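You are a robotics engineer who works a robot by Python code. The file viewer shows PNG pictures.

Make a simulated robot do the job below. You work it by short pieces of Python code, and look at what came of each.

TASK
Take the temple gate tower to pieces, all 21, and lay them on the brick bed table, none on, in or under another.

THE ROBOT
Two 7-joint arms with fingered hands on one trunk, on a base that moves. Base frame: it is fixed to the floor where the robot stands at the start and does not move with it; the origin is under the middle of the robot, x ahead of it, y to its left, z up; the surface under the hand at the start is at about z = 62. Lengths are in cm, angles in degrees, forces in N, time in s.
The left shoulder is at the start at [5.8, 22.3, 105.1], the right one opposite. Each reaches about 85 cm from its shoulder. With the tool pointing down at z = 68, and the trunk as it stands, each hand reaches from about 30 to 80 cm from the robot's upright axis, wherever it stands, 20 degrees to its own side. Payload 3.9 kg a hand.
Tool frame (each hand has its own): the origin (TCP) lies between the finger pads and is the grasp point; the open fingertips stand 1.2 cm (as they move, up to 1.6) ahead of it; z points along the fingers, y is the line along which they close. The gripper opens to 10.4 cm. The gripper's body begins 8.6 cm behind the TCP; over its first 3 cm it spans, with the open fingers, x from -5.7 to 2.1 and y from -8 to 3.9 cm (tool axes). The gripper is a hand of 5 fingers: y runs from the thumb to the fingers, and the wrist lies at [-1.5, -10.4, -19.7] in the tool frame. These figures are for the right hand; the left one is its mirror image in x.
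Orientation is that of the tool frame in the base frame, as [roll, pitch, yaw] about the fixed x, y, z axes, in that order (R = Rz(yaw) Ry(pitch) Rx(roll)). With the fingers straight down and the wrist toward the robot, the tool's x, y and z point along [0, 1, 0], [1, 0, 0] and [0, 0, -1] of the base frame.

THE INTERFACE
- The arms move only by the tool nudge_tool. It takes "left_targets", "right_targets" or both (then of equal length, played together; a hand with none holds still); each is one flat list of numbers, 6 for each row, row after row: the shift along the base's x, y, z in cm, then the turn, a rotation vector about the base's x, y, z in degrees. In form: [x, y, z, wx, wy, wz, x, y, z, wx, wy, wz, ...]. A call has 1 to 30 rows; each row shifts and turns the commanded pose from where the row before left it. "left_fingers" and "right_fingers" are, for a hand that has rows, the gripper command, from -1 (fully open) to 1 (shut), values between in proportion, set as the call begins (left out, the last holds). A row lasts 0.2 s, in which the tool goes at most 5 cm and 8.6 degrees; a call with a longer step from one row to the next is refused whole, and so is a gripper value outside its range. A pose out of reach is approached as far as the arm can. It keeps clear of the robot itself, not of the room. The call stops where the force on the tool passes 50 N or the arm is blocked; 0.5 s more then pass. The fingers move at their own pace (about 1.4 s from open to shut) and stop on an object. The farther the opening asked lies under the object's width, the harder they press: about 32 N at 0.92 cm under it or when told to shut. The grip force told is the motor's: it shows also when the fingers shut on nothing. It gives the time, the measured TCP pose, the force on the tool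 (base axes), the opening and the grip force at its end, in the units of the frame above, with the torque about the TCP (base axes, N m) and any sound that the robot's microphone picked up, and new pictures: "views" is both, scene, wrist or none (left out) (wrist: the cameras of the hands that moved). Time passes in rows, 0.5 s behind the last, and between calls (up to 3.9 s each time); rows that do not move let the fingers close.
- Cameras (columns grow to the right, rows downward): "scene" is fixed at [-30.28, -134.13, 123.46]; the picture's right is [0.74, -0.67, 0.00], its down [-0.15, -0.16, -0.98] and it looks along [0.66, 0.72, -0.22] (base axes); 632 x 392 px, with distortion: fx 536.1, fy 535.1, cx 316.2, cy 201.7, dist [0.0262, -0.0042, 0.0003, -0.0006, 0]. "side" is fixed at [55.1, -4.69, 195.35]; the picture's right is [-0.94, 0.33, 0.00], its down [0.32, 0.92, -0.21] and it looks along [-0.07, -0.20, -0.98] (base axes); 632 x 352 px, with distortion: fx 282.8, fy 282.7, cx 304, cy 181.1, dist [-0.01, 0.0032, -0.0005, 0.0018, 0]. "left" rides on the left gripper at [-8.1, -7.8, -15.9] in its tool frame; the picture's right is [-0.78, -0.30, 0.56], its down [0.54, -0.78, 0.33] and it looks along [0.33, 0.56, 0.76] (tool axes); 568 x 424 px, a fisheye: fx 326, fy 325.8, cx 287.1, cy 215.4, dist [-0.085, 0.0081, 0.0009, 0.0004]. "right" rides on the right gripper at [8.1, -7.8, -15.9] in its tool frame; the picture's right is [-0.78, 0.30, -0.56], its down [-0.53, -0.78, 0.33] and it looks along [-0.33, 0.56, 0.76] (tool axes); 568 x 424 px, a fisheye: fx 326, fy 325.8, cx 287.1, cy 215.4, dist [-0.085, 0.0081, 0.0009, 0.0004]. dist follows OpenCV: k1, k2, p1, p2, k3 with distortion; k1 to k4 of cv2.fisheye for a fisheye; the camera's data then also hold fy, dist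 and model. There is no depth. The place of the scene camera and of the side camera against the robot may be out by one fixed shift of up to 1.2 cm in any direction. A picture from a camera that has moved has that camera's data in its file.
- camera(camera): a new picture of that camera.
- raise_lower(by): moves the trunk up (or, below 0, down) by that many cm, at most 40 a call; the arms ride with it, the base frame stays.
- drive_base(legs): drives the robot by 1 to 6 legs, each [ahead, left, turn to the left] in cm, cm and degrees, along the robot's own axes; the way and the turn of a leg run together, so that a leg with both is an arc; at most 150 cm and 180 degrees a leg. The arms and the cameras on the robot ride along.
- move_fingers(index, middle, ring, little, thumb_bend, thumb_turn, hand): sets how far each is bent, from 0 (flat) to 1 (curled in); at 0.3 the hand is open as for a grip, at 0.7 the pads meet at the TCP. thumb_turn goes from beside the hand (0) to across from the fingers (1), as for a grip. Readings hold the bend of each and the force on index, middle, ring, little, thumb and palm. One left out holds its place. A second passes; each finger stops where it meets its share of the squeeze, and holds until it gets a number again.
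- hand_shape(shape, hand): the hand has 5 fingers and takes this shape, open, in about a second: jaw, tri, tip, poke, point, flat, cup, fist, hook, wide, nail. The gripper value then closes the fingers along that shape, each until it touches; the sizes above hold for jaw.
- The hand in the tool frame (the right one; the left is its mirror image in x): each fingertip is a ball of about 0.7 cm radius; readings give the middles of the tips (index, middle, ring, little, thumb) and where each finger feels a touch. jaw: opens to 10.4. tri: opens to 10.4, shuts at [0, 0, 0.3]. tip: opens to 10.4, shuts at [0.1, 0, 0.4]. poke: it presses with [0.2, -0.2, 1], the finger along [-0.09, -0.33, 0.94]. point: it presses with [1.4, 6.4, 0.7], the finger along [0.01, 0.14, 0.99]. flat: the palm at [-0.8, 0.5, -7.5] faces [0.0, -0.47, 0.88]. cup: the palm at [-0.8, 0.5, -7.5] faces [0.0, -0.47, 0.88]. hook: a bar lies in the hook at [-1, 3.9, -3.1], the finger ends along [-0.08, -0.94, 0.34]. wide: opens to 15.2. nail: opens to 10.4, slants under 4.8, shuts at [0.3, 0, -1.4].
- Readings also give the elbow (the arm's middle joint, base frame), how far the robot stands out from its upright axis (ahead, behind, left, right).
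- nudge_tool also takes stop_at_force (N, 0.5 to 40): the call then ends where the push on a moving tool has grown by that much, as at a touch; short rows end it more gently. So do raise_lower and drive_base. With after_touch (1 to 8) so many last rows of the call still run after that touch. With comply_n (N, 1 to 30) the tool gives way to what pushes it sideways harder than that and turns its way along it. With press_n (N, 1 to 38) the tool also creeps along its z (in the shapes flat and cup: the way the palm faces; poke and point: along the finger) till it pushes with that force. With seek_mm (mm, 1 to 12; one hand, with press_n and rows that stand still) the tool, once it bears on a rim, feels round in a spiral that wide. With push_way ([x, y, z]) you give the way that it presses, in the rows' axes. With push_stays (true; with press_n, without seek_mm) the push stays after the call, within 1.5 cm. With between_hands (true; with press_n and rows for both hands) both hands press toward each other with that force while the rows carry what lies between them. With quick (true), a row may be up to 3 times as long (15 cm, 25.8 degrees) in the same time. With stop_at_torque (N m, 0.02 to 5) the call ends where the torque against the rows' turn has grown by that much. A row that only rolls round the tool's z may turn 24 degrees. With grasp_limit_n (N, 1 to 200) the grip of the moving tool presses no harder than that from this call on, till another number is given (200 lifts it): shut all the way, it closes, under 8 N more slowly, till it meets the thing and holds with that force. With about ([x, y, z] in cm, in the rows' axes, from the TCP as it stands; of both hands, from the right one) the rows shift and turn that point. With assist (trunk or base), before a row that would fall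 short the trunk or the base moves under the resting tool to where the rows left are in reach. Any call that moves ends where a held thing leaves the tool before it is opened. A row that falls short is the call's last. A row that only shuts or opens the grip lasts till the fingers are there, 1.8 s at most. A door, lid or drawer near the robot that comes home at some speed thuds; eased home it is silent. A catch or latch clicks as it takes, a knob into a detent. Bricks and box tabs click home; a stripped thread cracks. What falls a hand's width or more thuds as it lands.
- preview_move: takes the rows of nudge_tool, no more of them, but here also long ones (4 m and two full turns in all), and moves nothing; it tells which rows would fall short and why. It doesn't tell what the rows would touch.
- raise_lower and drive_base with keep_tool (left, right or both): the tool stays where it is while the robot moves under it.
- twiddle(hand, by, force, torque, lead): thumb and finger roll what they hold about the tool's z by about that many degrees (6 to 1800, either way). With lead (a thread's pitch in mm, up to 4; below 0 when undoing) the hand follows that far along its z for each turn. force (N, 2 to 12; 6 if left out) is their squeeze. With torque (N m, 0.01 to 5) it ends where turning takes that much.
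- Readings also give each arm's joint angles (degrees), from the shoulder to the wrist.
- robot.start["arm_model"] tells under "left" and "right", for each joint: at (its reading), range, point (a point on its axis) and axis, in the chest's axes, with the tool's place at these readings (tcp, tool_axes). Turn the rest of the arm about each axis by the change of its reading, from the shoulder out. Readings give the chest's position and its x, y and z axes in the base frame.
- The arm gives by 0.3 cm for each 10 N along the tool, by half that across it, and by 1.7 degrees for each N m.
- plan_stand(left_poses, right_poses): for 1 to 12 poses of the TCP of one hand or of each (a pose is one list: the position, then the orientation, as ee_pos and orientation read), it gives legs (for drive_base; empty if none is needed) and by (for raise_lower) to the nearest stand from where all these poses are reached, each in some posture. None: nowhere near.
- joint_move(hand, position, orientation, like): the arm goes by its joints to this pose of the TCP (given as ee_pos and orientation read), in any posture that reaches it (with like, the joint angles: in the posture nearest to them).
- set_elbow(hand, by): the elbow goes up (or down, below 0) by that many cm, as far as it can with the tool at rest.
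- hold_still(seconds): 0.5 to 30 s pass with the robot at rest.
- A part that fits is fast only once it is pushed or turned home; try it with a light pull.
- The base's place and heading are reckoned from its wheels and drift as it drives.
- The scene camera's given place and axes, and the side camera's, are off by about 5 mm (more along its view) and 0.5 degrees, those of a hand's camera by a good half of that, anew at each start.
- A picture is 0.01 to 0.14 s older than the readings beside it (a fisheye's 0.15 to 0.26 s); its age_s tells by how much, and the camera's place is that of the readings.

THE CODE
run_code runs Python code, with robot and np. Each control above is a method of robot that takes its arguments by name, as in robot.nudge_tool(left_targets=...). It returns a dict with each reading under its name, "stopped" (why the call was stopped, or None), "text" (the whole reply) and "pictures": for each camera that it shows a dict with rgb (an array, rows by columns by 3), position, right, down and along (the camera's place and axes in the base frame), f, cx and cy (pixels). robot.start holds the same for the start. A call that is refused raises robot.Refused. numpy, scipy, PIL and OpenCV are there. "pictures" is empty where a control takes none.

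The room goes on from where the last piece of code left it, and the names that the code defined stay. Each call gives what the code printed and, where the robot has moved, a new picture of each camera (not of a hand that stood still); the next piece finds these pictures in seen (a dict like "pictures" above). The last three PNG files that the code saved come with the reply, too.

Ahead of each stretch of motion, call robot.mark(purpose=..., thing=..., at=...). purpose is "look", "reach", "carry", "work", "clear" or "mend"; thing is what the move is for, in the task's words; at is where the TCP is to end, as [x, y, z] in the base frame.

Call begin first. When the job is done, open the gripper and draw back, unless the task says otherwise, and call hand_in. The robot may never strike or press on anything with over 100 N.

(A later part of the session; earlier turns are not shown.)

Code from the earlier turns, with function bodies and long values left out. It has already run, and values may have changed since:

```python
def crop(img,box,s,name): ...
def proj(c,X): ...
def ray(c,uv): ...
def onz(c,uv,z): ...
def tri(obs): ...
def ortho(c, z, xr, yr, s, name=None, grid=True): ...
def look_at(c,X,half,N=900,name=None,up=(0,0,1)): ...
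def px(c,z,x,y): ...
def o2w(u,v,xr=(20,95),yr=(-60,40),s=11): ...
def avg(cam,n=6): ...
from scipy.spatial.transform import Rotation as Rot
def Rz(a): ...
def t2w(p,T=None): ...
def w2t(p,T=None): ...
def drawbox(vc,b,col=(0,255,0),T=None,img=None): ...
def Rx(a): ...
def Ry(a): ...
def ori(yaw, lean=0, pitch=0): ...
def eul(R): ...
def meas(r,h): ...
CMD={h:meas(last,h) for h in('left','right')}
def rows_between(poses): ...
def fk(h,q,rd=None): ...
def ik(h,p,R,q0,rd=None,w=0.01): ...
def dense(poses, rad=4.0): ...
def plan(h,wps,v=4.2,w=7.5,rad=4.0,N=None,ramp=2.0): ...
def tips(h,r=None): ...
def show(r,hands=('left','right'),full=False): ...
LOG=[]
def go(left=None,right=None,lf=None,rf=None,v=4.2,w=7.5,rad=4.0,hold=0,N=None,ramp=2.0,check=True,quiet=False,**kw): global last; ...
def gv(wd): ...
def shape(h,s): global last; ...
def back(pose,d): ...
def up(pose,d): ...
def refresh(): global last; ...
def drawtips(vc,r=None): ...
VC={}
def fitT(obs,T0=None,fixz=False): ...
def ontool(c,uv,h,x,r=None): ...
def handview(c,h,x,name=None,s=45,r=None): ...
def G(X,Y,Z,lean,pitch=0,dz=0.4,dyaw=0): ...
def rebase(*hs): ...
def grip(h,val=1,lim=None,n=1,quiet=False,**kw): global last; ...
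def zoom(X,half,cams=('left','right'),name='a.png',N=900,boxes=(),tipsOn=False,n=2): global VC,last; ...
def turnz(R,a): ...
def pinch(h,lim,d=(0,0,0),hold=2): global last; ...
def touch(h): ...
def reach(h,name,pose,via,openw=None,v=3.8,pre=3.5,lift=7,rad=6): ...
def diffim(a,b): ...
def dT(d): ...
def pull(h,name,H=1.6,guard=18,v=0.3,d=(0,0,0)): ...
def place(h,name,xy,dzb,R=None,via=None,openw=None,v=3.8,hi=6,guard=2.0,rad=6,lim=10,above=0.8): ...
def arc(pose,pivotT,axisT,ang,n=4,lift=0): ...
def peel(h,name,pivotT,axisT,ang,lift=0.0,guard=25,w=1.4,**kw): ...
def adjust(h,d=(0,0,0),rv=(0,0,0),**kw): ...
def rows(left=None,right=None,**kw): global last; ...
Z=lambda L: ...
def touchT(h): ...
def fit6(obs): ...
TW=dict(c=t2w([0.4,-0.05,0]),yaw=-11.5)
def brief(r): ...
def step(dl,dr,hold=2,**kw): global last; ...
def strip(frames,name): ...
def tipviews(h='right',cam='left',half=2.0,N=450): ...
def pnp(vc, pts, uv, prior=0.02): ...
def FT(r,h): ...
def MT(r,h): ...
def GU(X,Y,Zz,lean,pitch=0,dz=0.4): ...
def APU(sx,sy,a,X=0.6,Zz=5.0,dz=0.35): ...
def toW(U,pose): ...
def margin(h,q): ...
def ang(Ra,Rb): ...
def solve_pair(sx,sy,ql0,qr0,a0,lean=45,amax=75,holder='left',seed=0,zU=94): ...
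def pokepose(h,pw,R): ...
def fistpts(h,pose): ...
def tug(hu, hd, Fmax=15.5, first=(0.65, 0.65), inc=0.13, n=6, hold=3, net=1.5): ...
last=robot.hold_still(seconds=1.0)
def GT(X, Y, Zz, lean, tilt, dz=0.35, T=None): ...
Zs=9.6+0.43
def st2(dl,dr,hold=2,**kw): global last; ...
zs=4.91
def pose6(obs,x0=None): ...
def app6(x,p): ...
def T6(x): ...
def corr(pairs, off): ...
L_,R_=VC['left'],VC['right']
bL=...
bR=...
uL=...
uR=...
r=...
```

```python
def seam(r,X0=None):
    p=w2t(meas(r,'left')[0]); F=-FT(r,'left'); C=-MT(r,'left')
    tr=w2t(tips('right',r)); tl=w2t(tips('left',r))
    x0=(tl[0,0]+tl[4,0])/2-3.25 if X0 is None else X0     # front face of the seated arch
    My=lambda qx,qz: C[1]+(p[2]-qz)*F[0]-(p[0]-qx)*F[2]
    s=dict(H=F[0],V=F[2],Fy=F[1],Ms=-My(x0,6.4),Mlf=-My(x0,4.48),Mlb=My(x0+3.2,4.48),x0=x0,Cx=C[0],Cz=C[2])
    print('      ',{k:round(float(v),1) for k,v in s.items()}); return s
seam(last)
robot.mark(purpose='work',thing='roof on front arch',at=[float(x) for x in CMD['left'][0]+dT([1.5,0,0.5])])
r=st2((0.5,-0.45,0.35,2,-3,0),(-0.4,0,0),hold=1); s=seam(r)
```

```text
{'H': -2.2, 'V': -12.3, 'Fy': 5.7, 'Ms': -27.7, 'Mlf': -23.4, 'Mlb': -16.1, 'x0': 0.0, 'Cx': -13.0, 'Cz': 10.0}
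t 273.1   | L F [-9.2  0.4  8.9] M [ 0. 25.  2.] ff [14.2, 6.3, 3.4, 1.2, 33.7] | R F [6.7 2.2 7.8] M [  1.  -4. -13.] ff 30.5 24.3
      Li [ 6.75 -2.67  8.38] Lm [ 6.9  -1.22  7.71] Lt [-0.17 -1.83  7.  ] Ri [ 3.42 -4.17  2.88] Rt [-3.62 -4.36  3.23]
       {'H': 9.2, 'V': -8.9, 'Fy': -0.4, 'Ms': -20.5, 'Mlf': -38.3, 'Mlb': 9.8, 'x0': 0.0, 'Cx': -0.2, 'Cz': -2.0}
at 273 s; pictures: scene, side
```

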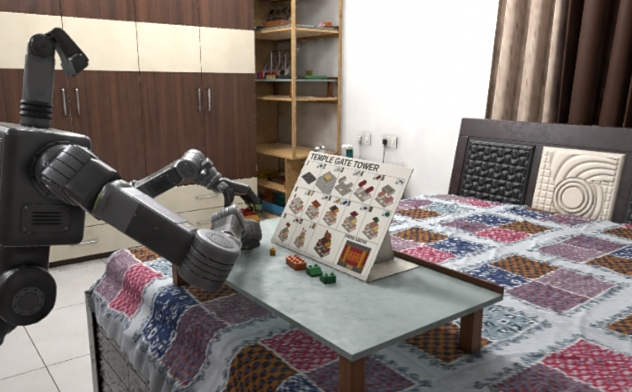

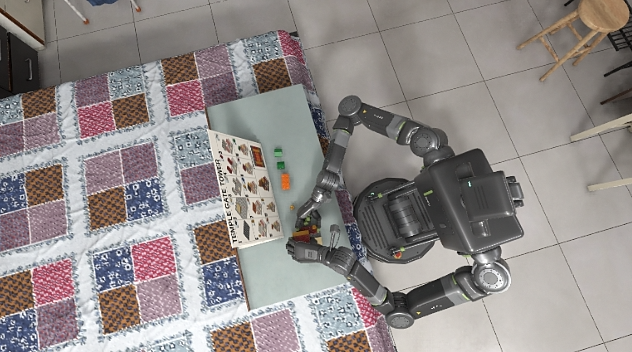

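```python
r=st2((0.03,0,0.28,0,-4,0),(-0.03,0,0),hold=1); s=seam(r)
if not r.get('heard'):
    dH=np.clip((s['Ms']+15-5)/1.92-s['H'],0,5)
    if s['Mlb']<-3: dH=max(dH,2.5)
    r=st2((0.04*dH,0,0.18,0,-4,0),(-0.04*dH,0,0),hold=1); s=seam(r)
```

```text
t 273.9   | L F [-9.7  1.   6.6] M [-2. 77. -2.] ff [14.9, 5.1, 3.5, 1.4, 35.5] | R F [6.3 2.9 8.2] M [-1. -9. -9.] ff 30.8 23.7
      Li [ 6.67 -2.71  8.52] Lm [ 6.8  -1.24  7.92] Lt [-0.07 -1.88  6.86] Ri [ 3.33 -4.31  2.84] Rt [-3.8  -4.46  3.18]
       {'H': 9.7, 'V': -6.6, 'Fy': -1.0, 'Ms': 37.9, 'Mlf': 19.4, 'Mlb': -40.5, 'x0': 0.0, 'Cx': 1.6, 'Cz': 2.0}
t 274.6 pop  | L F [-12.7  -0.2   7.2] M [-1. 83. -8.] ff [14.8, 5.0, 3.2, 1.6, 37.2] | R F [8.2 2.  7. ] M [  3. -12. -11.] ff 30.8 21.8
      Li [ 6.56 -2.73  9.  ] Lm [ 6.74 -1.26  8.41] Lt [-0.05 -1.88  6.91] Ri [ 3.53 -4.42  2.74] Rt [-3.55 -4.58  3.18]
       {'H': 12.7, 'V': -7.2, 'Fy': 0.2, 'Ms': 33.7, 'Mlf': 9.4, 'Mlb': -32.4, 'x0': 0.0, 'Cx': 0.8, 'Cz': 8.0}
at 275 s; pictures: scene, left, side
```

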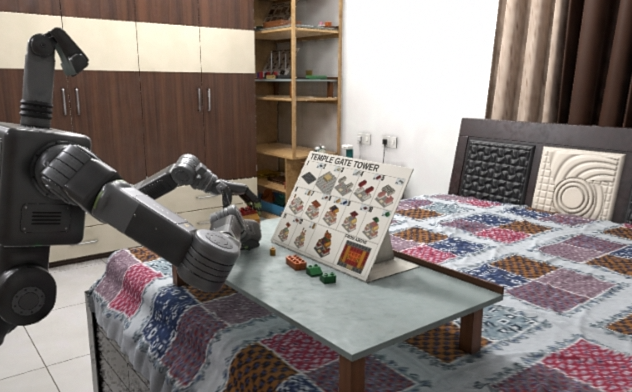

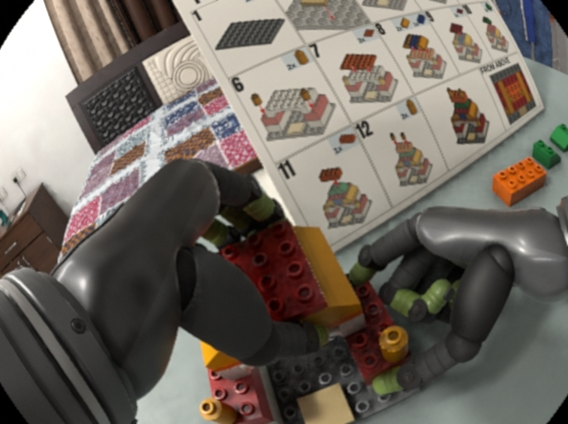

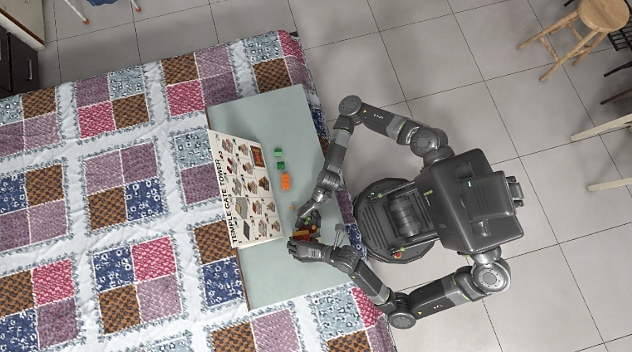

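```python
zoom(t2w([2.5,-4.8,5.6]),4,name='a.png',N=900,n=4)
```

```text
at 275 s; pictures: a.png
```

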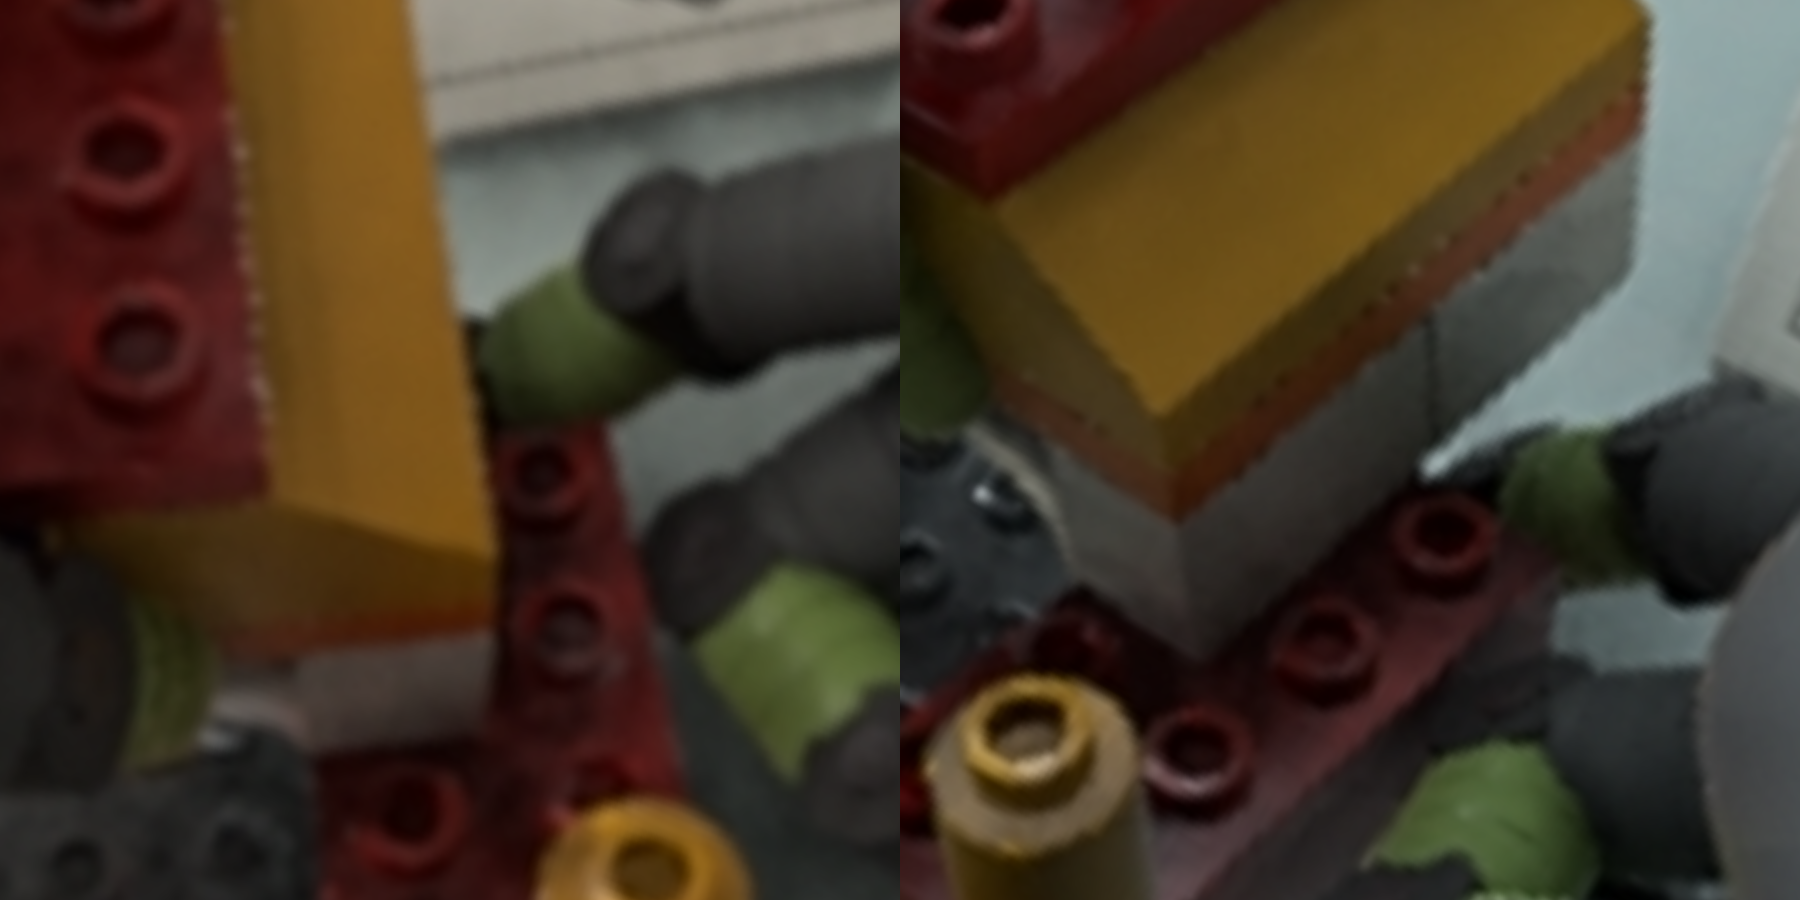

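```python
for k in range(3):
    r=st2((0.25,0,0.0,0,0,0),(-0.2,0,0),hold=1); s=seam(r,0.1)
    if r.get('heard') or r['stopped'] or s['H']>23: break
zoom(t2w([2.5,-4.8,5.6]),4,name='a.png',N=900,n=4)
```

```text
t 275.3   | L F [-14.3  -2.8   7.5] M [-3. 83.  0.] ff [14.3, 4.7, 2.8, 0.6, 36.6] | R F [9.9 3.2 8.1] M [  1.  -7. -16.] ff 31.0 20.7
      Li [ 6.74 -3.    8.9 ] Lm [ 6.92 -1.54  8.31] Lt [ 0.05 -2.19  6.79] Ri [ 3.48 -4.52  2.73] Rt [-3.43 -4.52  3.16]
       {'H': 14.3, 'V': -7.5, 'Fy': 2.8, 'Ms': 30.0, 'Mlf': 2.4, 'Mlb': -26.4, 'x0': 0.1, 'Cx': 2.7, 'Cz': -0.0}
t 275.8   | L F [-14.8  -1.8   6.2] M [ 2. 82.  7.] ff [13.9, 4.5, 2.6, 0.1, 35.8] | R F [11.7  4.8  5.2] M [ -2. -13. -16.] ff 31.4 20.0
      Li [ 6.93 -2.88  9.04] Lm [ 7.1  -1.41  8.45] Lt [ 0.23 -2.09  6.93] Ri [ 3.61 -4.43  2.8 ] Rt [-3.37 -4.74  3.09]
       {'H': 14.8, 'V': -6.2, 'Fy': 1.8, 'Ms': 29.5, 'Mlf': 1.1, 'Mlb': -20.9, 'x0': 0.1, 'Cx': -1.6, 'Cz': -7.0}
t 276.7   | L F [-15.9  -0.8   6.8] M [  2.  67. -20.] ff [12.8, 5.2, 2.2, 0.0, 35.8] | R F [13.6  1.7  2. ] M [ -0.  21. -22.] ff 32.4 18.5
      Li [ 7.2  -3.18  8.91] Lm [ 7.28 -1.63  8.3 ] Lt [ 0.47 -2.41  6.77] Ri [ 3.99 -4.58  2.98] Rt [-3.24 -5.09  3.05]
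       {'H': 15.9, 'V': -6.8, 'Fy': 0.8, 'Ms': 9.6, 'Mlf': -21.0, 'Mlb': -0.8, 'x0': 0.1, 'Cx': -2.4, 'Cz': 20.0}
at 277 s; pictures: scene, right, left, side, a.png
```

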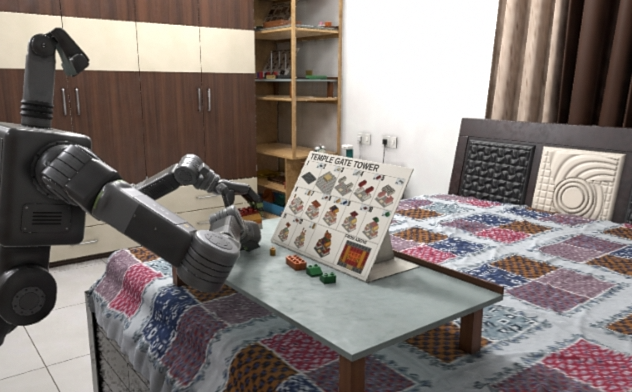

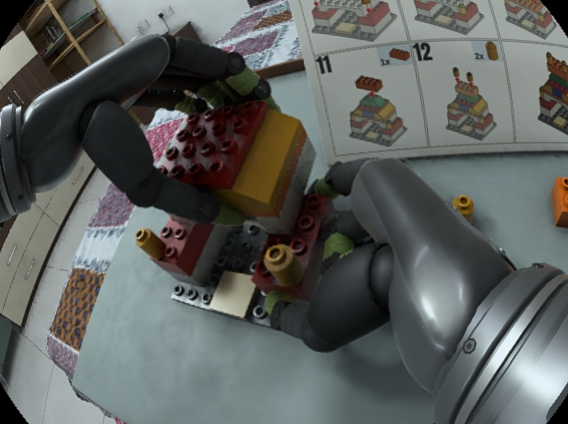

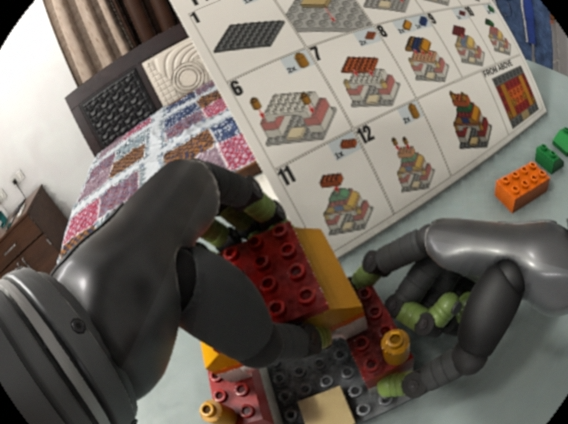

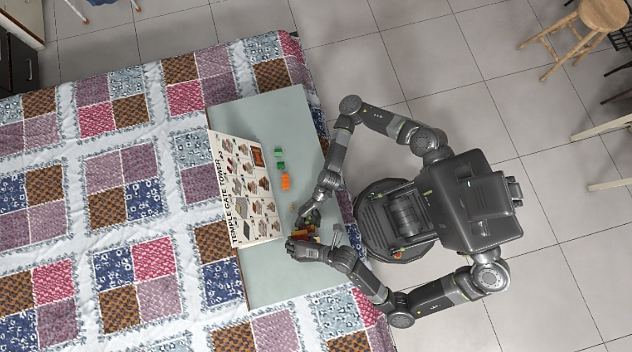

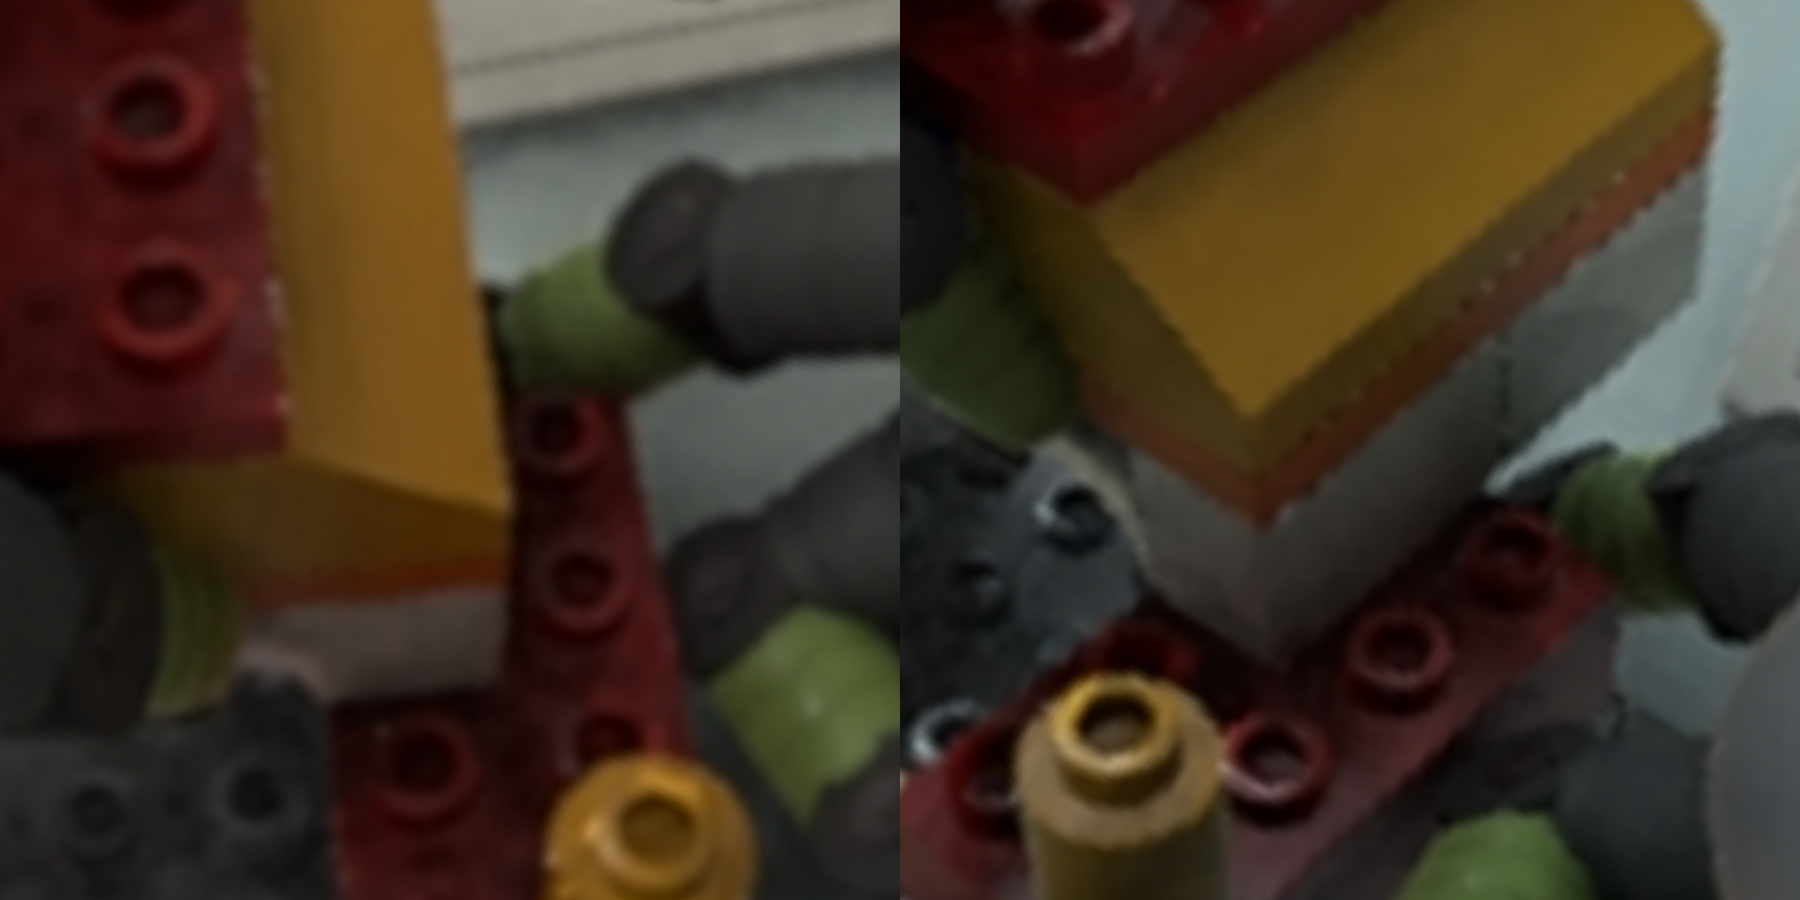

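```python
show(last,full=True)
for rr in LOG[-9:]:
    print(rr['t'],'R',np.array(rr['right_fingertips'])[[0,4]].tolist(),rr['right_bend'],rr['right_grip_width'],rr['right_finger forces'][0],rr['right_finger forces'][4])
    print('     L',np.array(rr['left_fingertips'])[[0,1,4]].tolist(),rr['left_bend'],rr['left_grip_width'],rr['left_finger forces'])
print(touchT('left'),touchT('right'))
zoom(t2w([1.5,-3,4.6]),8,name='a.png',N=900,n=3,tipsOn=True)
```

```text
L p [58.07 -7.56 84.41] T [ 4.37 -2.28  8.16] err [-0.77 -0.37  0.37] [ 0.2  1.1 -0.8] F [-15.8, 2.2, 6.8] M [0.15, 0.65, -0.2] w 4.58 g 32.1 ff [12.8, 5.2, 2.2, 0.0, 35.8, 0.0]
   tipsT [[7.2, -3.18, 8.91], [7.28, -1.63, 8.3], [7.36, -0.03, 8.08], [7.57, 1.98, 8.69], [0.47, -2.41, 6.77]] q [61.6, 13.7, -53.0, 99.5, 25.4, -66.3, 53.1]
R p [51.92 -9.06 79.28] T [-1.39 -4.92  3.03] err [ 0.53 -0.12  0.63] [ 0.2 -1.7  0.5] F [13.7, -0.9, 2.0] M [0.04, 0.21, -0.22] w 5.18 g 32.2 ff [32.4, 0.0, 0.0, 0.0, 18.5, 0.0]
   tipsT [[3.99, -4.58, 2.98], [-1.31, -10.25, 5.54], [-1.63, -11.76, 4.56], [-1.76, -12.8, 3.91], [-3.24, -5.09, 3.05]] q [51.0, 53.9, -59.8, 115.8, -142.6, 32.9, -81.3]
270.9 R [[-0.13, 3.92, 0.29], [-0.09, -3.16, 0.33]] [0.45, 1.0, 1.0, 1.0, 0.55, 1.0] 4.83 28.3 27.6
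     L [[-0.64, 3.28, 0.35], [0.99, 3.21, 0.36], [-0.11, -3.79, 0.29]] [0.5, 0.51, 0.52, 0.54, 0.55, 1.0] 4.63 [16.2, 8.2, 4.8, 3.0, 33.0, 0.1]
271.6 R [[-0.13, 3.92, 0.29], [-0.09, -3.16, 0.33]] [0.45, 1.0, 1.0, 1.0, 0.55, 1.0] 4.83 28.2 27.7
     L [[-0.64, 3.28, 0.35], [0.99, 3.21, 0.36], [-0.11, -3.79, 0.29]] [0.5, 0.51, 0.52, 0.54, 0.55, 0.99] 4.63 [17.2, 8.1, 4.6, 2.6, 32.1, 0.1]
272.4 R [[-0.13, 3.92, 0.29], [-0.09, -3.16, 0.33]] [0.45, 1.0, 1.0, 1.0, 0.55, 1.0] 4.83 28.0 27.8
     L [[-0.64, 3.28, 0.35], [0.99, 3.21, 0.36], [-0.11, -3.79, 0.29]] [0.5, 0.51, 0.52, 0.54, 0.55, 0.99] 4.63 [17.4, 8.2, 4.7, 2.6, 31.5, 0.0]
273.1 R [[-0.09, 4.21, 0.19], [-0.16, -2.84, 0.24]] [0.44, 1.0, 1.0, 1.0, 0.55, 1.0] 4.81 30.5 24.3
     L [[-0.61, 3.18, 0.35], [0.99, 3.14, 0.46], [-0.1, -3.9, 0.28]] [0.51, 0.52, 0.53, 0.54, 0.55, 0.99] 4.57 [14.2, 6.3, 3.4, 1.2, 33.7, 0.0]
273.9 R [[-0.14, 4.33, 0.11], [-0.19, -2.81, 0.2]] [0.43, 1.0, 1.0, 1.0, 0.55, 1.0] 4.82 30.8 23.7
     L [[-0.57, 3.07, 0.38], [1.02, 2.99, 0.42], [-0.1, -3.9, 0.28]] [0.51, 0.52, 0.54, 0.54, 0.55, 0.99] 4.55 [14.9, 5.1, 3.5, 1.4, 35.5, 0.1]
274.6 R [[-0.2, 4.59, 0.23], [-0.15, -2.51, 0.25]] [0.41, 1.0, 1.0, 1.0, 0.55, 1.0] 4.98 30.8 21.8
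     L [[-0.57, 3.07, 0.38], [1.02, 2.99, 0.42], [-0.1, -3.9, 0.28]] [0.51, 0.52, 0.54, 0.54, 0.55, 0.99] 4.55 [14.8, 5.0, 3.2, 1.6, 37.2, 0.1]
275.3 R [[-0.25, 4.64, 0.07], [-0.11, -2.28, 0.22]] [0.4, 1.0, 1.0, 1.0, 0.55, 1.0] 4.97 31.0 20.7
     L [[-0.57, 3.07, 0.38], [1.02, 2.99, 0.42], [-0.15, -3.98, 0.29]] [0.52, 0.52, 0.54, 0.54, 0.55, 0.99] 4.55 [14.3, 4.7, 2.8, 0.6, 36.6, 0.0]
275.8 R [[-0.12, 4.8, 0.12], [-0.28, -2.19, 0.08]] [0.39, 1.0, 1.0, 1.0, 0.55, 1.0] 4.93 31.4 20.0
     L [[-0.57, 3.07, 0.38], [1.02, 2.99, 0.42], [-0.15, -3.98, 0.29]] [0.52, 0.53, 0.54, 0.54, 0.55, 1.0] 4.54 [13.9, 4.5, 2.6, 0.1, 35.8, 0.0]
276.7 R [[0.38, 5.38, 0.02], [-0.16, -1.85, -0.06]] [0.37, 1.0, 1.0, 1.0, 0.57, 1.0] 5.18 32.4 18.5
     L [[-0.63, 2.98, 0.37], [1.02, 2.78, 0.38], [-0.28, -4.12, 0.31]] [0.53, 0.54, 0.55, 0.54, 0.55, 0.98] 4.58 [12.8, 5.2, 2.2, 0.0, 35.8, 0.0]
[array([ 6.75, -3.24,  8.91]), array([ 6.84, -1.55,  8.26]), array([6.8 , 0.06, 7.99]), None, array([ 0.57, -2.41,  6.77])] [array([ 3.75, -4.67,  3.  ]), None, None, None, array([-2.71, -5.04,  3.03])]
at 277 s; pictures: a.png
```

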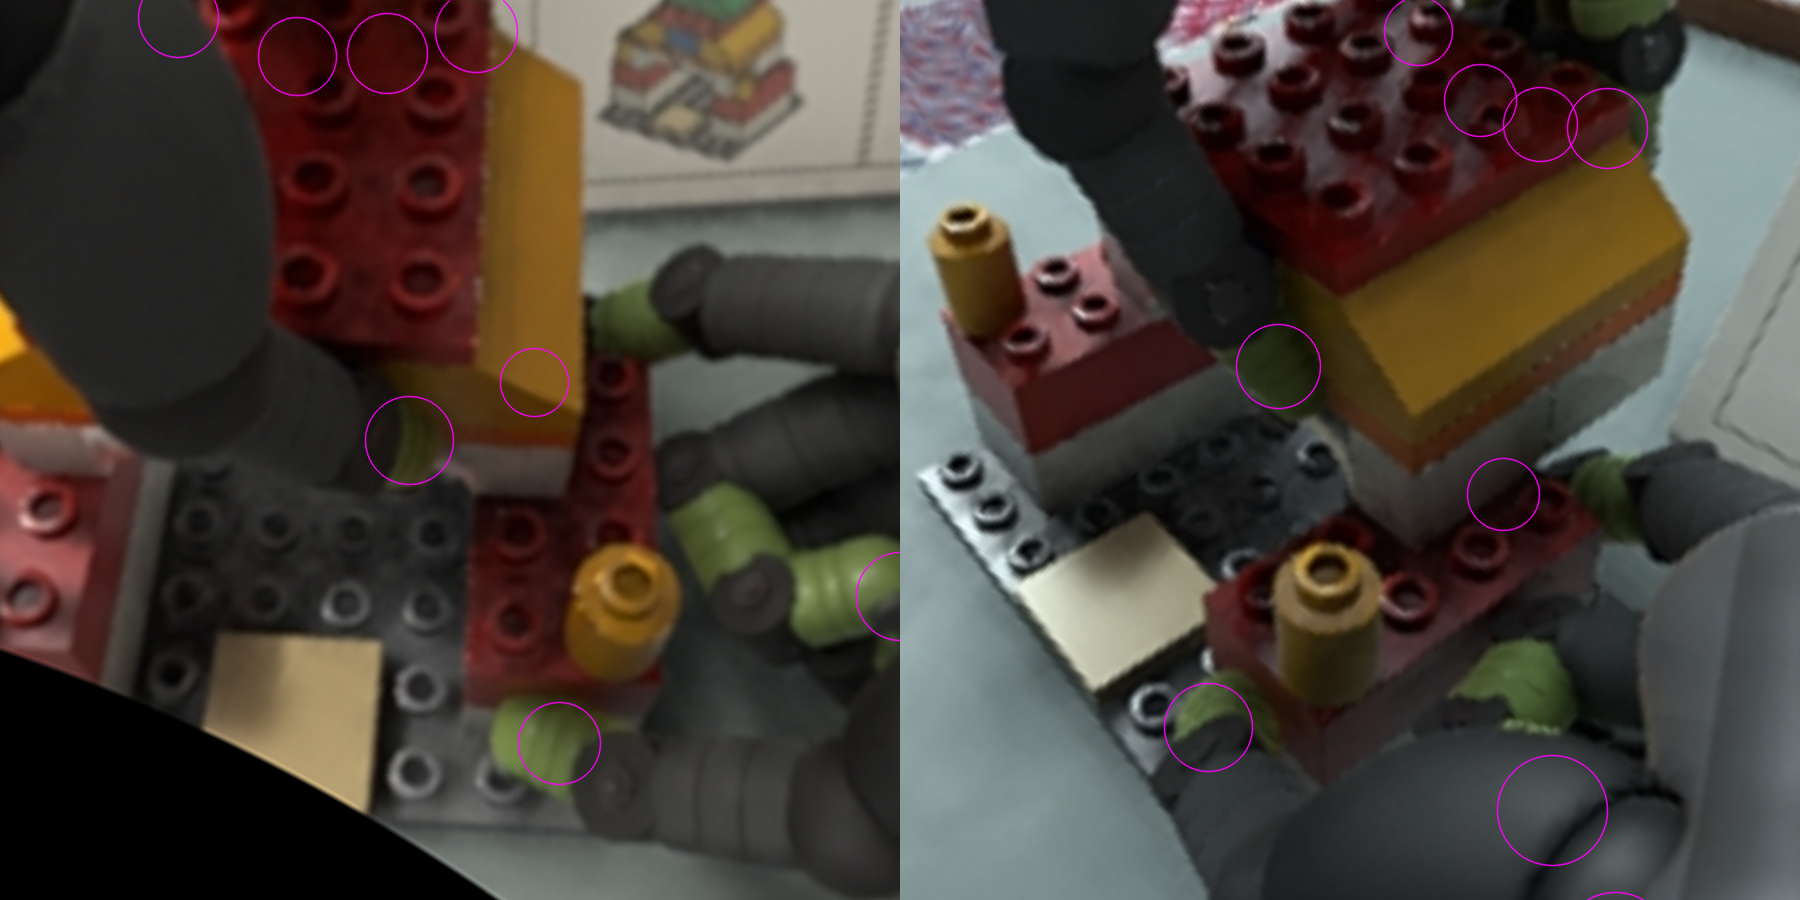

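```python
R_=VC['right']
bR=[(R_,[-2.4,-5.6,6.83],(427,570)),(R_,[-0.8,-5.6,zs],(508,596)),(R_,[0.8,-5.6,zs],(580,548)),(R_,[2.4,-5.6,zs],(646,503)),(R_,[-2.4,5.6,6.83],(63,219)),(R_,[-2.4,4,zs],(124,338)),(R_,[-0.8,4,zs],(195,306)),(R_,[-0.8,5.6,zs],(156,270)),
(R_,[-4.8,-1.6,1.28],(199,690)),(R_,[-4.8,1.6,1.28],(117,578)),(R_,[-1.6,1.6,1.28],(253,513))]
uR=[(R_,[-2.4,-2.4,Zs],(446,198)),(R_,[-0.8,-2.4,Zs],(521,156)),(R_,[-2.4,-0.8,Zs],(376,155)),(R_,[-0.8,-0.8,Zs],(455,117)),(R_,[-0.8,0.8,Zs],(396,80)),(R_,[-0.8,2.4,Zs],(339,47)),(R_,[-3.2,-4.8,4.48],(518,548)),(R_,[3.2,-4.8,4.48],(765,388)),(R_,[-3.2,-4.8,6.4],(516,470))]
xb,eb=pose6(bR); xu,eu=pose6(uR); print('base',xb.round(2),round(eb,1),'unit',xu.round(2),round(eu,1))
for Y in(-4,4):
    for X in(0,3.2): print('    leg',X,Y,(app6(xu,[X-3.2,Y,4.48])-app6(xb,[X,Y,4.48])).round(2))
print(last['text'][:1800])
```

```text
base [ 1.12 -0.34 -0.45  0.38 -0.53 -0.87] 2.5 unit [ 4.48 -0.61 -0.34 -1.65 -2.27 -0.71] 3.5
    leg 0 -4 [ 0.04 -0.06  0.12]
    leg 3.2 -4 [ 0.04 -0.05  0.22]
    leg 0 4 [ 0.02 -0.07 -0.16]
    leg 3.2 4 [ 0.02 -0.06 -0.07]
t: 276.7
left_ee_pos: [58.07, -7.56, 84.41]
left_orientation: [161.9, 19.3, 69.4]
left_wrist_force: [-15.8, 2.2, 6.8]
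left_moment: [0.15, 0.65, -0.2]
left_grip_width: 4.58
left_gripper_force: 32.1
left_shape: jaw
left_bend: [0.53, 0.54, 0.55, 0.54, 0.55, 0.98]
left_finger forces: [12.8, 5.2, 2.2, 0.0, 35.8, 0.0]
left_fingertips: [[-0.63, 2.98, 0.37], [1.02, 2.78, 0.38], [2.6, 2.7, 0.01], [4.3, 2.96, -1.21], [-0.28, -4.12, 0.31]]
left_touch: [[-0.76, 2.55, 0.28], [1.04, 2.35, 0.27], [2.62, 2.13, -0.08], -, [-0.26, -4.02, 0.33]]
left_joint angles: [61.6, 13.7, -53.0, 99.5, 25.4, -66.3, 53.1]
left_elbow: [31.99, 28.45, 85.84]
right_ee_pos: [51.92, -9.06, 79.28]
right_orientation: [-173.1, -56.3, 74.5]
right_wrist_force: [13.7, -0.9, 2.0]
right_moment: [0.04, 0.21, -0.22]
right_grip_width: 5.18
right_gripper_force: 32.2
right_shape: tip
right_bend: [0.37, 1.0, 1.0, 1.0, 0.57, 1.0]
right_finger forces: [32.4, 0.0, 0.0, 0.0, 18.5, 0.0]
right_fingertips: [[0.38, 5.38, 0.02], [-0.86, -0.2, -5.83], [-2.52, -0.48, -6.53], [-3.64, -0.59, -7.03], [-0.16, -1.85, -0.06]]
right_touch: [[0.34, 5.13, -0.05], -, -, -, [-0.13, -1.32, -0.03]]
right_joint angles: [51.0, 53.9, -59.8, 115.8, -142.6, 32.9, -81.3]
right_elbow: [20.16, -47.71, 90.29]
left joints allow a turn about the tool's z of: [180.0, -80.0]
right joints allow a turn about the tool's z of: [320.0, -150.0]
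trunk travel left (down, up): [-17.5, 21.7]
robot x, y, heading: [-0.1, -0.04, -0.1]
stands out: [64.1, 42.4, 35.4, 55.4]
chest position: [1.99, -0.13, 105.56]
chest axes: [[0.9856, 0.0, -0.1689], [0.0002, 1.0, 0.001], [0.1689, -0.0011, 0.9856]]
at 277 s; pictures: none, as the robot has not moved
```

```python
last=robot.move_fingers(thumb_bend=0.51,hand='right'); LOG.append(last)
print(last['right_bend'],last['right_finger forces'],np.array(last['right_fingertips'])[[0,4]].tolist(),last.get('heard'))
s=seam(last,0.55)
r=st2((0.15,0.1,0.05,0,-1.0,0.8),(-0.15,0,-0.15),hold=2); s=seam(r,0.55)
```

```text
[0.33, 1.0, 1.0, 1.0, 0.52, 1.0] [7.9, 0.0, 0.1, 0.1, 0.0, 0.1] [[0.41, 6.04, -0.26], [-0.47, -2.55, 0.0]] None
       {'H': 12.7, 'V': -6.1, 'Fy': 0.9, 'Ms': 26.3, 'Mlf': 1.9, 'Mlb': -21.4, 'x0': 0.6, 'Cx': 0.1, 'Cz': 30.0}
t 278.4   | L F [-12.   -1.5   5.8] M [  8.  81. -37.] ff [14.2, 5.6, 3.5, 0.0, 35.6] | R F [10.2  0.6  2.4] M [-3.  6. 24.] ff 10.8 0.0
      Li [ 7.52 -3.02  8.92] Lm [ 7.59 -1.48  8.31] Lt [ 0.81 -2.31  6.7 ] Ri [ 4.49 -4.47  2.89] Rt [-4.13 -4.87  2.67]
       {'H': 12.0, 'V': -5.8, 'Fy': 1.5, 'Ms': 36.1, 'Mlf': 13.1, 'Mlb': -31.7, 'x0': 0.6, 'Cx': -7.8, 'Cz': 37.0}
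at 278 s; pictures: scene, right, side
```

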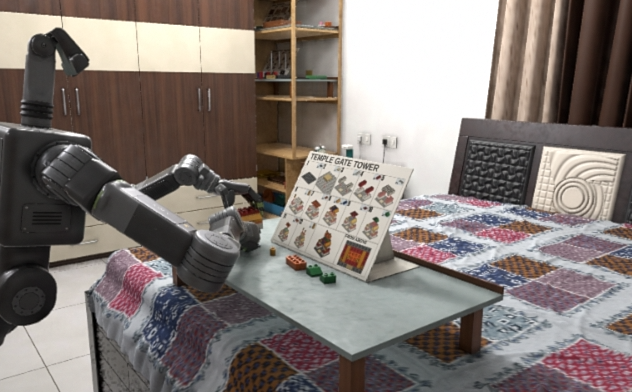

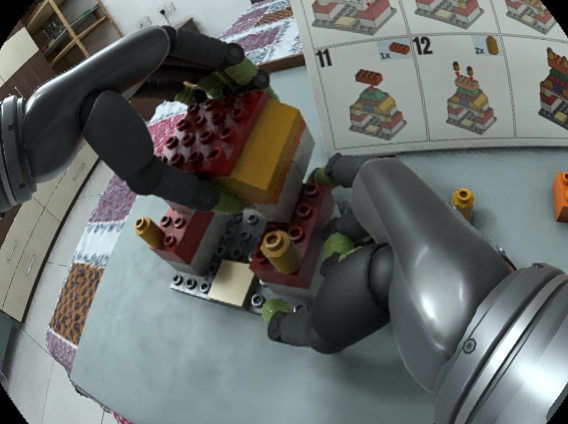

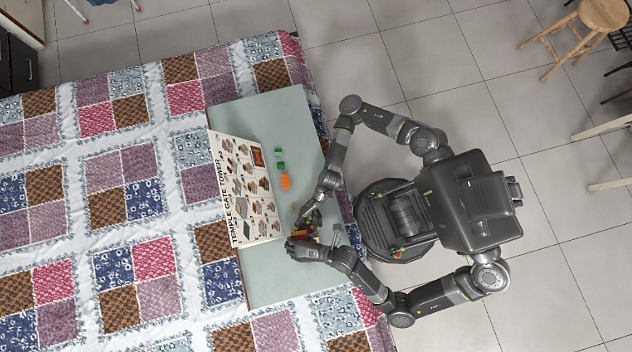

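```python
zoom(t2w([1.8,-2,5.5]),7.5,name='a.png',N=900,n=3)
def camp(h,pose):
    o=np.array([-8.1 if h=='left' else 8.1,-7.8,-15.9]); return pose[0]+pose[1]@o
print(w2t(camp('left',CMD['left'])),w2t(camp('right',CMD['right'])),np.linalg.norm(camp('left',CMD['left'])-camp('right',CMD['right'])))
show(last,full=True); print(touchT('left'),touchT('right')); print(last['right_bend'],last['right_fingertips'])
```

```text
[-8.06 -3.35 22.01] [ -8.26 -13.62  18.53] 10.844528949517647
L p [58.41 -7.49 84.39] T [ 4.69 -2.15  8.14] err [-0.59 -0.37  0.3 ] [ 0.2  1.5 -1.1] F [-11.6, 1.8, 7.3] M [0.23, 0.78, -0.37] w 4.59 g 31.4 ff [14.2, 5.6, 3.5, 0.0, 35.6, 0.1]
   tipsT [[7.52, -3.02, 8.92], [7.59, -1.48, 8.31], [7.66, 0.13, 8.09], [7.85, 2.14, 8.7], [0.81, -2.31, 6.7]] q [61.4, 13.6, -52.9, 99.5, 24.4, -65.9, 53.4]
R p [51.65 -8.85 79.07] T [-1.69 -4.76  2.82] err [0.41 0.06 0.57] [ 0.1 -1.7  1.4] F [9.9, -1.3, 1.9] M [-0.02, 0.06, 0.24] w 7.06 g 5.6 ff [10.8, 0.1, 0.0, 0.1, 0.0, 0.0]
   tipsT [[4.49, -4.47, 2.89], [-1.54, -10.09, 5.34], [-1.83, -11.61, 4.36], [-1.98, -12.57, 3.78], [-4.13, -4.87, 2.67]] q [51.0, 54.1, -60.3, 115.9, -142.2, 32.3, -82.0]
[array([ 7.09, -3.06,  8.92]), array([ 7.27, -1.44,  8.27]), array([7.21, 0.31, 7.97]), None, array([ 0.97, -2.34,  6.73])] [array([ 3.91, -6.71,  4.6 ]), None, None, None, None]
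[0.32, 1.0, 1.0, 1.0, 0.5, 1.0] [[0.44, 6.17, -0.21], [-0.86, -0.2, -5.83], [-2.52, -0.48, -6.53], [-3.55, -0.63, -7.0], [-0.27, -2.42, 0.15]]
at 278 s; pictures: a.png
```

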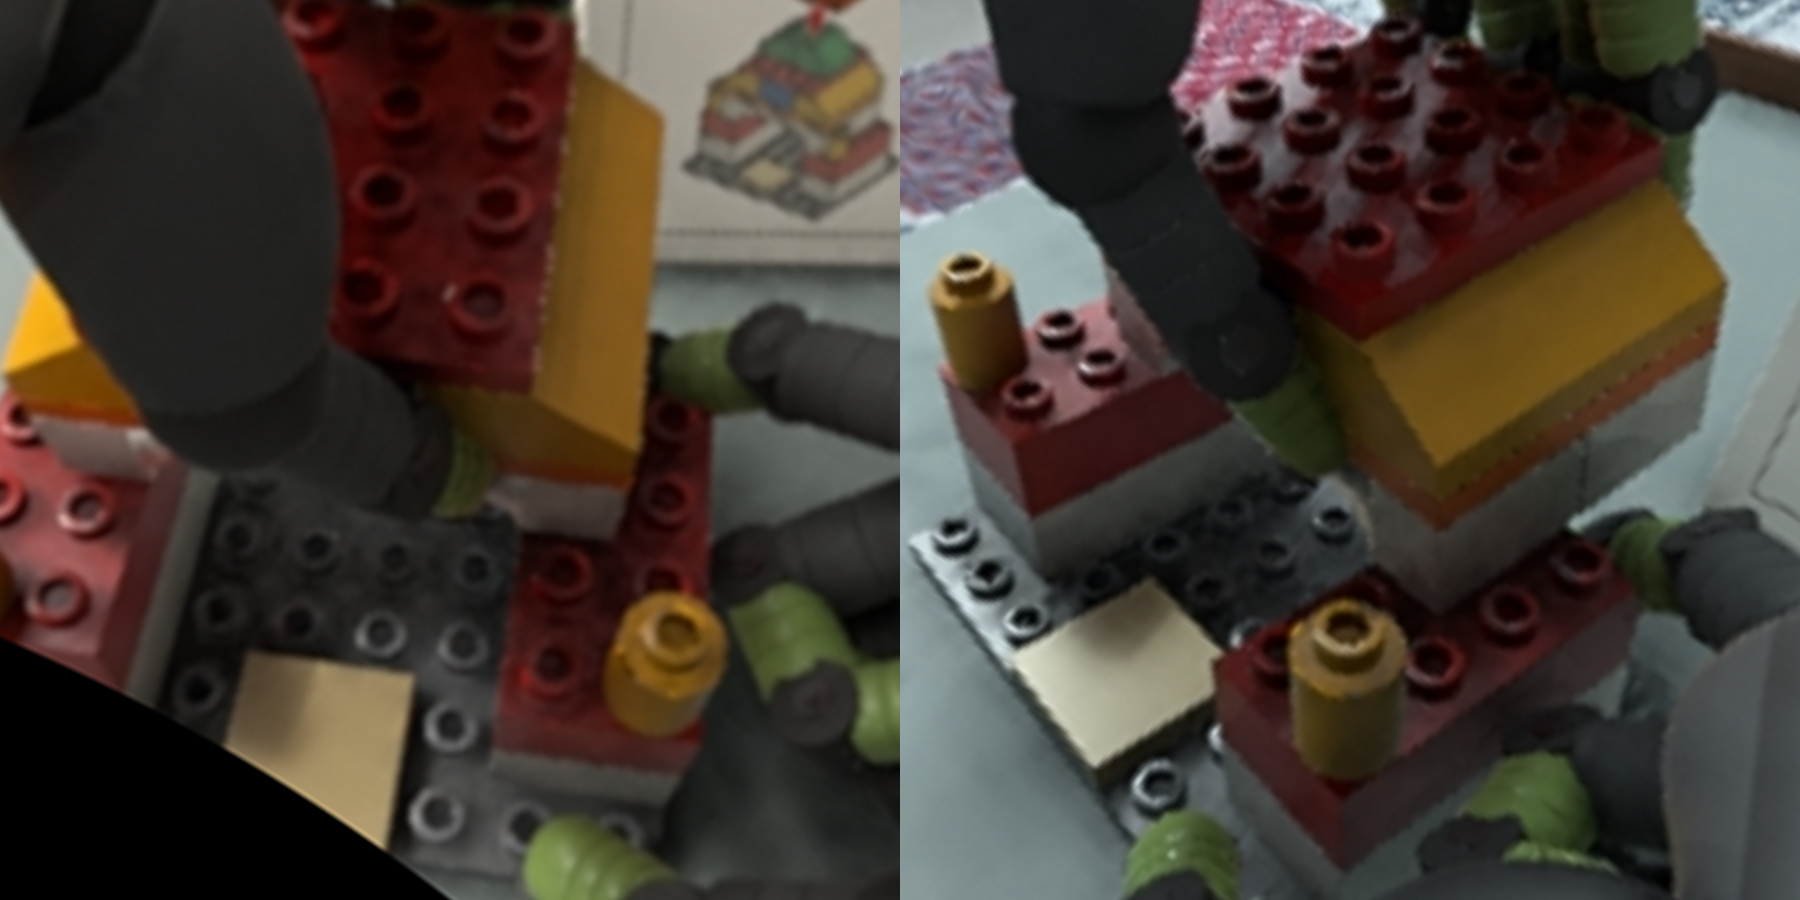

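```python
L_,R_=VC['left'],VC['right']
bL=[(L_,[-2.4,-4,zs],(552,662)),(L_,[-0.8,-4,zs],(563,568)),(L_,[2.4,-5.6,zs],(675,417)),(L_,[0.8,-5.6,zs],(666,497)),(L_,[-2.4,-5.6,6.83],(676,631)),(L_,[-0.8,4,zs],(88,510)),(L_,[-2.4,4,zs],(59,595)),(L_,[-1.6,-1.6,1.28],(413,675)),(L_,[-1.6,1.6,1.28],(247,652))]
bR=[(R_,[-2.4,-5.6,6.83],(447,629)),(R_,[-0.8,-5.6,zs],(534,658)),(R_,[0.8,-5.6,zs],(610,607)),(R_,[2.4,-5.6,zs],(682,562)),(R_,[-2.4,5.6,6.83],(65,266)),(R_,[-2.4,4,zs],(126,394)),(R_,[-0.8,4,zs],(202,361)),(R_,[-0.8,5.6,zs],(160,322)),(R_,[-4.8,-1.6,1.28],(198,766)),(R_,[-4.8,1.6,1.28],(113,657)),(R_,[-1.6,1.6,1.28],(254,580))]
uR=[(R_,[-2.4,-2.4,Zs],(463,239)),(R_,[-0.8,-2.4,Zs],(545,198)),(R_,[0.8,-2.4,Zs],(623,157)),(R_,[-2.4,-0.8,Zs],(396,198)),(R_,[-0.8,-0.8,Zs],(477,160)),(R_,[-0.8,0.8,Zs],(412,124)),(R_,[-0.8,2.4,Zs],(355,92)),(R_,[0.8,2.4,Zs],(428,62)),(R_,[2.4,2.4,Zs],(497,33)),(R_,[-3.2,-4.8,4.48],(541,612)),(R_,[3.2,-4.8,4.48],(800,428)),(R_,[-3.2,-4.8,6.4],(543,533))]
uL=[(L_,[-2.4,-2.4,Zs],(482,302)),(L_,[-0.8,-2.4,Zs],(500,205)),(L_,[0.8,-2.4,Zs],(514,116)),(L_,[2.4,-2.4,Zs],(529,33)),(L_,[-2.4,-0.8,Zs],(366,286)),(L_,[-0.8,-0.8,Zs],(386,191)),(L_,[0.8,-0.8,Zs],(403,104)),(L_,[2.4,0.8,Zs],(314,20)),(L_,[-3.2,-4.8,4.48],(612,540))]
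for nm,b,u in(('L',bL,uL),('R',bR,uR),('both',bL+bR,uL+uR)):
    xb,eb=pose6(b); xu,eu=pose6(u)
    print(nm,'base',xb.round(2),round(eb,1),'unit',xu.round(2),round(eu,1))
    for Y in(-4,4): print('    leg',Y,[(app6(xu,[X-3.2,Y,4.48])-app6(xb,[X,Y,4.48])).round(2) for X in(0,3.2)])
```

```text
L base [ 0.95 -0.11  0.01 -0.1  -0.09 -0.22] 1.4 unit [ 4.54 -0.13  0.22 -0.01 -3.96 -0.2 ] 1.9
    leg -4 [array([ 0.1 , -0.01, -0.03]), array([ 0.09, -0.01,  0.19])]
    leg 4 [array([ 0.09, -0.01, -0.02]), array([ 0.08, -0.01,  0.2 ])]
R base [ 1.29 -0.08 -0.27 -0.02 -0.84 -0.64] 2.1 unit [ 4.95 -0.05 -0.19 -0.7  -4.2  -0.34] 1.0
    leg -4 [array([ 0.23,  0.11, -0.11]), array([0.22, 0.12, 0.07])]
    leg 4 [array([ 0.19,  0.11, -0.21]), array([ 0.19,  0.12, -0.02])]
both base [ 1.19 -0.11 -0.24 -0.01 -0.61 -0.51] 3.8 unit [ 4.81 -0.19 -0.06 -0.62 -4.12 -0.36] 2.6
    leg -4 [array([ 0.16, -0.01, -0.02]), array([ 0.16, -0.  ,  0.17])]
    leg 4 [array([ 0.15, -0.01, -0.1 ]), array([ 0.14, -0.  ,  0.09])]
at 278 s; pictures: none, as the robot has not moved
```

```python
TW['c']=TW['c']+dT([1.1,-0.11,0]); TW['yaw']-=0.45
def GY(P,lean,tilt,yaw,tp):
    # pose with the tool point tp at the tower point P
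    R=Rz(TW['yaw']+yaw)@Rot.from_rotvec([0,-tilt,0],degrees=True).as_matrix()@ori(0,lean,0)
    return (t2w(P)-R@np.array(tp,float),R)
PL=GY([-0.55,-3.15,6.65],19,18,8,[-0.05,-3.95,0.3])
for t in ([-0.6,3.9,0.36],[1.0,3.85,0.36],[2.7,3.7,0.05],[4.3,3.6,-1.2],[-0.05,-3.95,0.3]): print(w2t(PL[1]@np.array(t)+PL[0]))
PR=GY([4.0,-3.95,2.85],-56,0,10,[0.3,4.2,0.3])
for t in ([0.3,4.2,0.3],[0,-4.2,0.3],[-0.86,-0.2,-5.83],[-0.9,2.0,-3.0]): print('R',w2t(PR[1]@np.array(t)+PR[0]))
print(w2t(camp('left',PL)),w2t(camp('right',PR)),np.linalg.norm(camp('left',PL)-camp('right',PR)))
print(robot.preview_move(left_targets=rows_between(plan('left',[PL],3,7,2,4,2)),right_targets=rows_between(plan('right',[PR],3,7,2,4,2)))['text'][:100])
print(np.degrees(Rot.from_matrix(Rz(-TW['yaw'])@PL[1]@CMD['left'][1].T@Rz(TW['yaw'])).as_rotvec()), w2t(PL[0]),w2t(CMD['left'][0]))
robot.mark(purpose='mend',thing='roof on front arch',at=[float(x) for x in PL[0]])
r=st2((-0.2,0,-0.3,0,4,-1.2),(0.2,0,0.1),hold=1); s=seam(r,0)
r=st2((-0.15,0,-0.15,0,4,-1.2),(0.3,0,0.1),hold=2); s=seam(r,0)
```

```text
[ 6.88 -2.65  9.19]
[ 6.78 -1.14  8.68]
[6.48 0.55 8.39]
[5.92 2.41 8.99]
[-0.55 -3.15  6.65]
R [ 4.   -3.95  2.85]
R [-4.24 -5.57  2.6 ]
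R [  0.66 -10.36   5.32]
R [ 2.43 -7.69  3.7 ]
[-9.34 -6.75 22.52] [ -6.24 -14.96  18.38] 9.712277928568351
every row is in reach
left fingertips at the last pose, as now bent (base frame): [[60.6, -8.8, 85.2
[1.   1.26 9.9 ] [ 3.07 -2.5   8.12] [ 4.11 -1.53  7.84]
t 279.0   | L F [-5.6 -3.   7.8] M [  1.  32. -14.] ff [15.3, 6.0, 4.0, 0.0, 32.0] | R F [7.  1.1 2.6] M [-6. -5. 17.] ff 7.3 0.0
      Li [ 6.43 -2.83  8.66] Lm [ 6.52 -1.31  8.2 ] Lt [-0.29 -2.06  6.91] Ri [ 3.34 -4.36  2.69] Rt [-5.09 -4.83  2.56]
       {'H': 5.6, 'V': -7.8, 'Fy': 3.0, 'Ms': -5.2, 'Mlf': -16.0, 'Mlb': -8.9, 'x0': 0.0, 'Cx': -0.8, 'Cz': 14.0}
t 279.7 click  | L F [-3.2 -3.   7.1] M [  5.  11. -21.] ff [15.7, 7.1, 4.5, 0.0, 30.6] | R F [4.4 0.5 1.1] M [-4.  3.  7.] ff 4.3 0.1
      Li [ 6.48 -2.87  8.42] Lm [ 6.62 -1.31  7.88] Lt [-0.33 -2.05  7.05] Ri [ 3.21 -4.17  2.82] Rt [-5.04 -4.72  2.73]
       {'H': 3.2, 'V': -7.1, 'Fy': 3.0, 'Ms': -18.5, 'Mlf': -24.7, 'Mlb': 2.0, 'x0': 0.0, 'Cx': -4.9, 'Cz': 21.0}
at 280 s; pictures: scene, right, left, side
```

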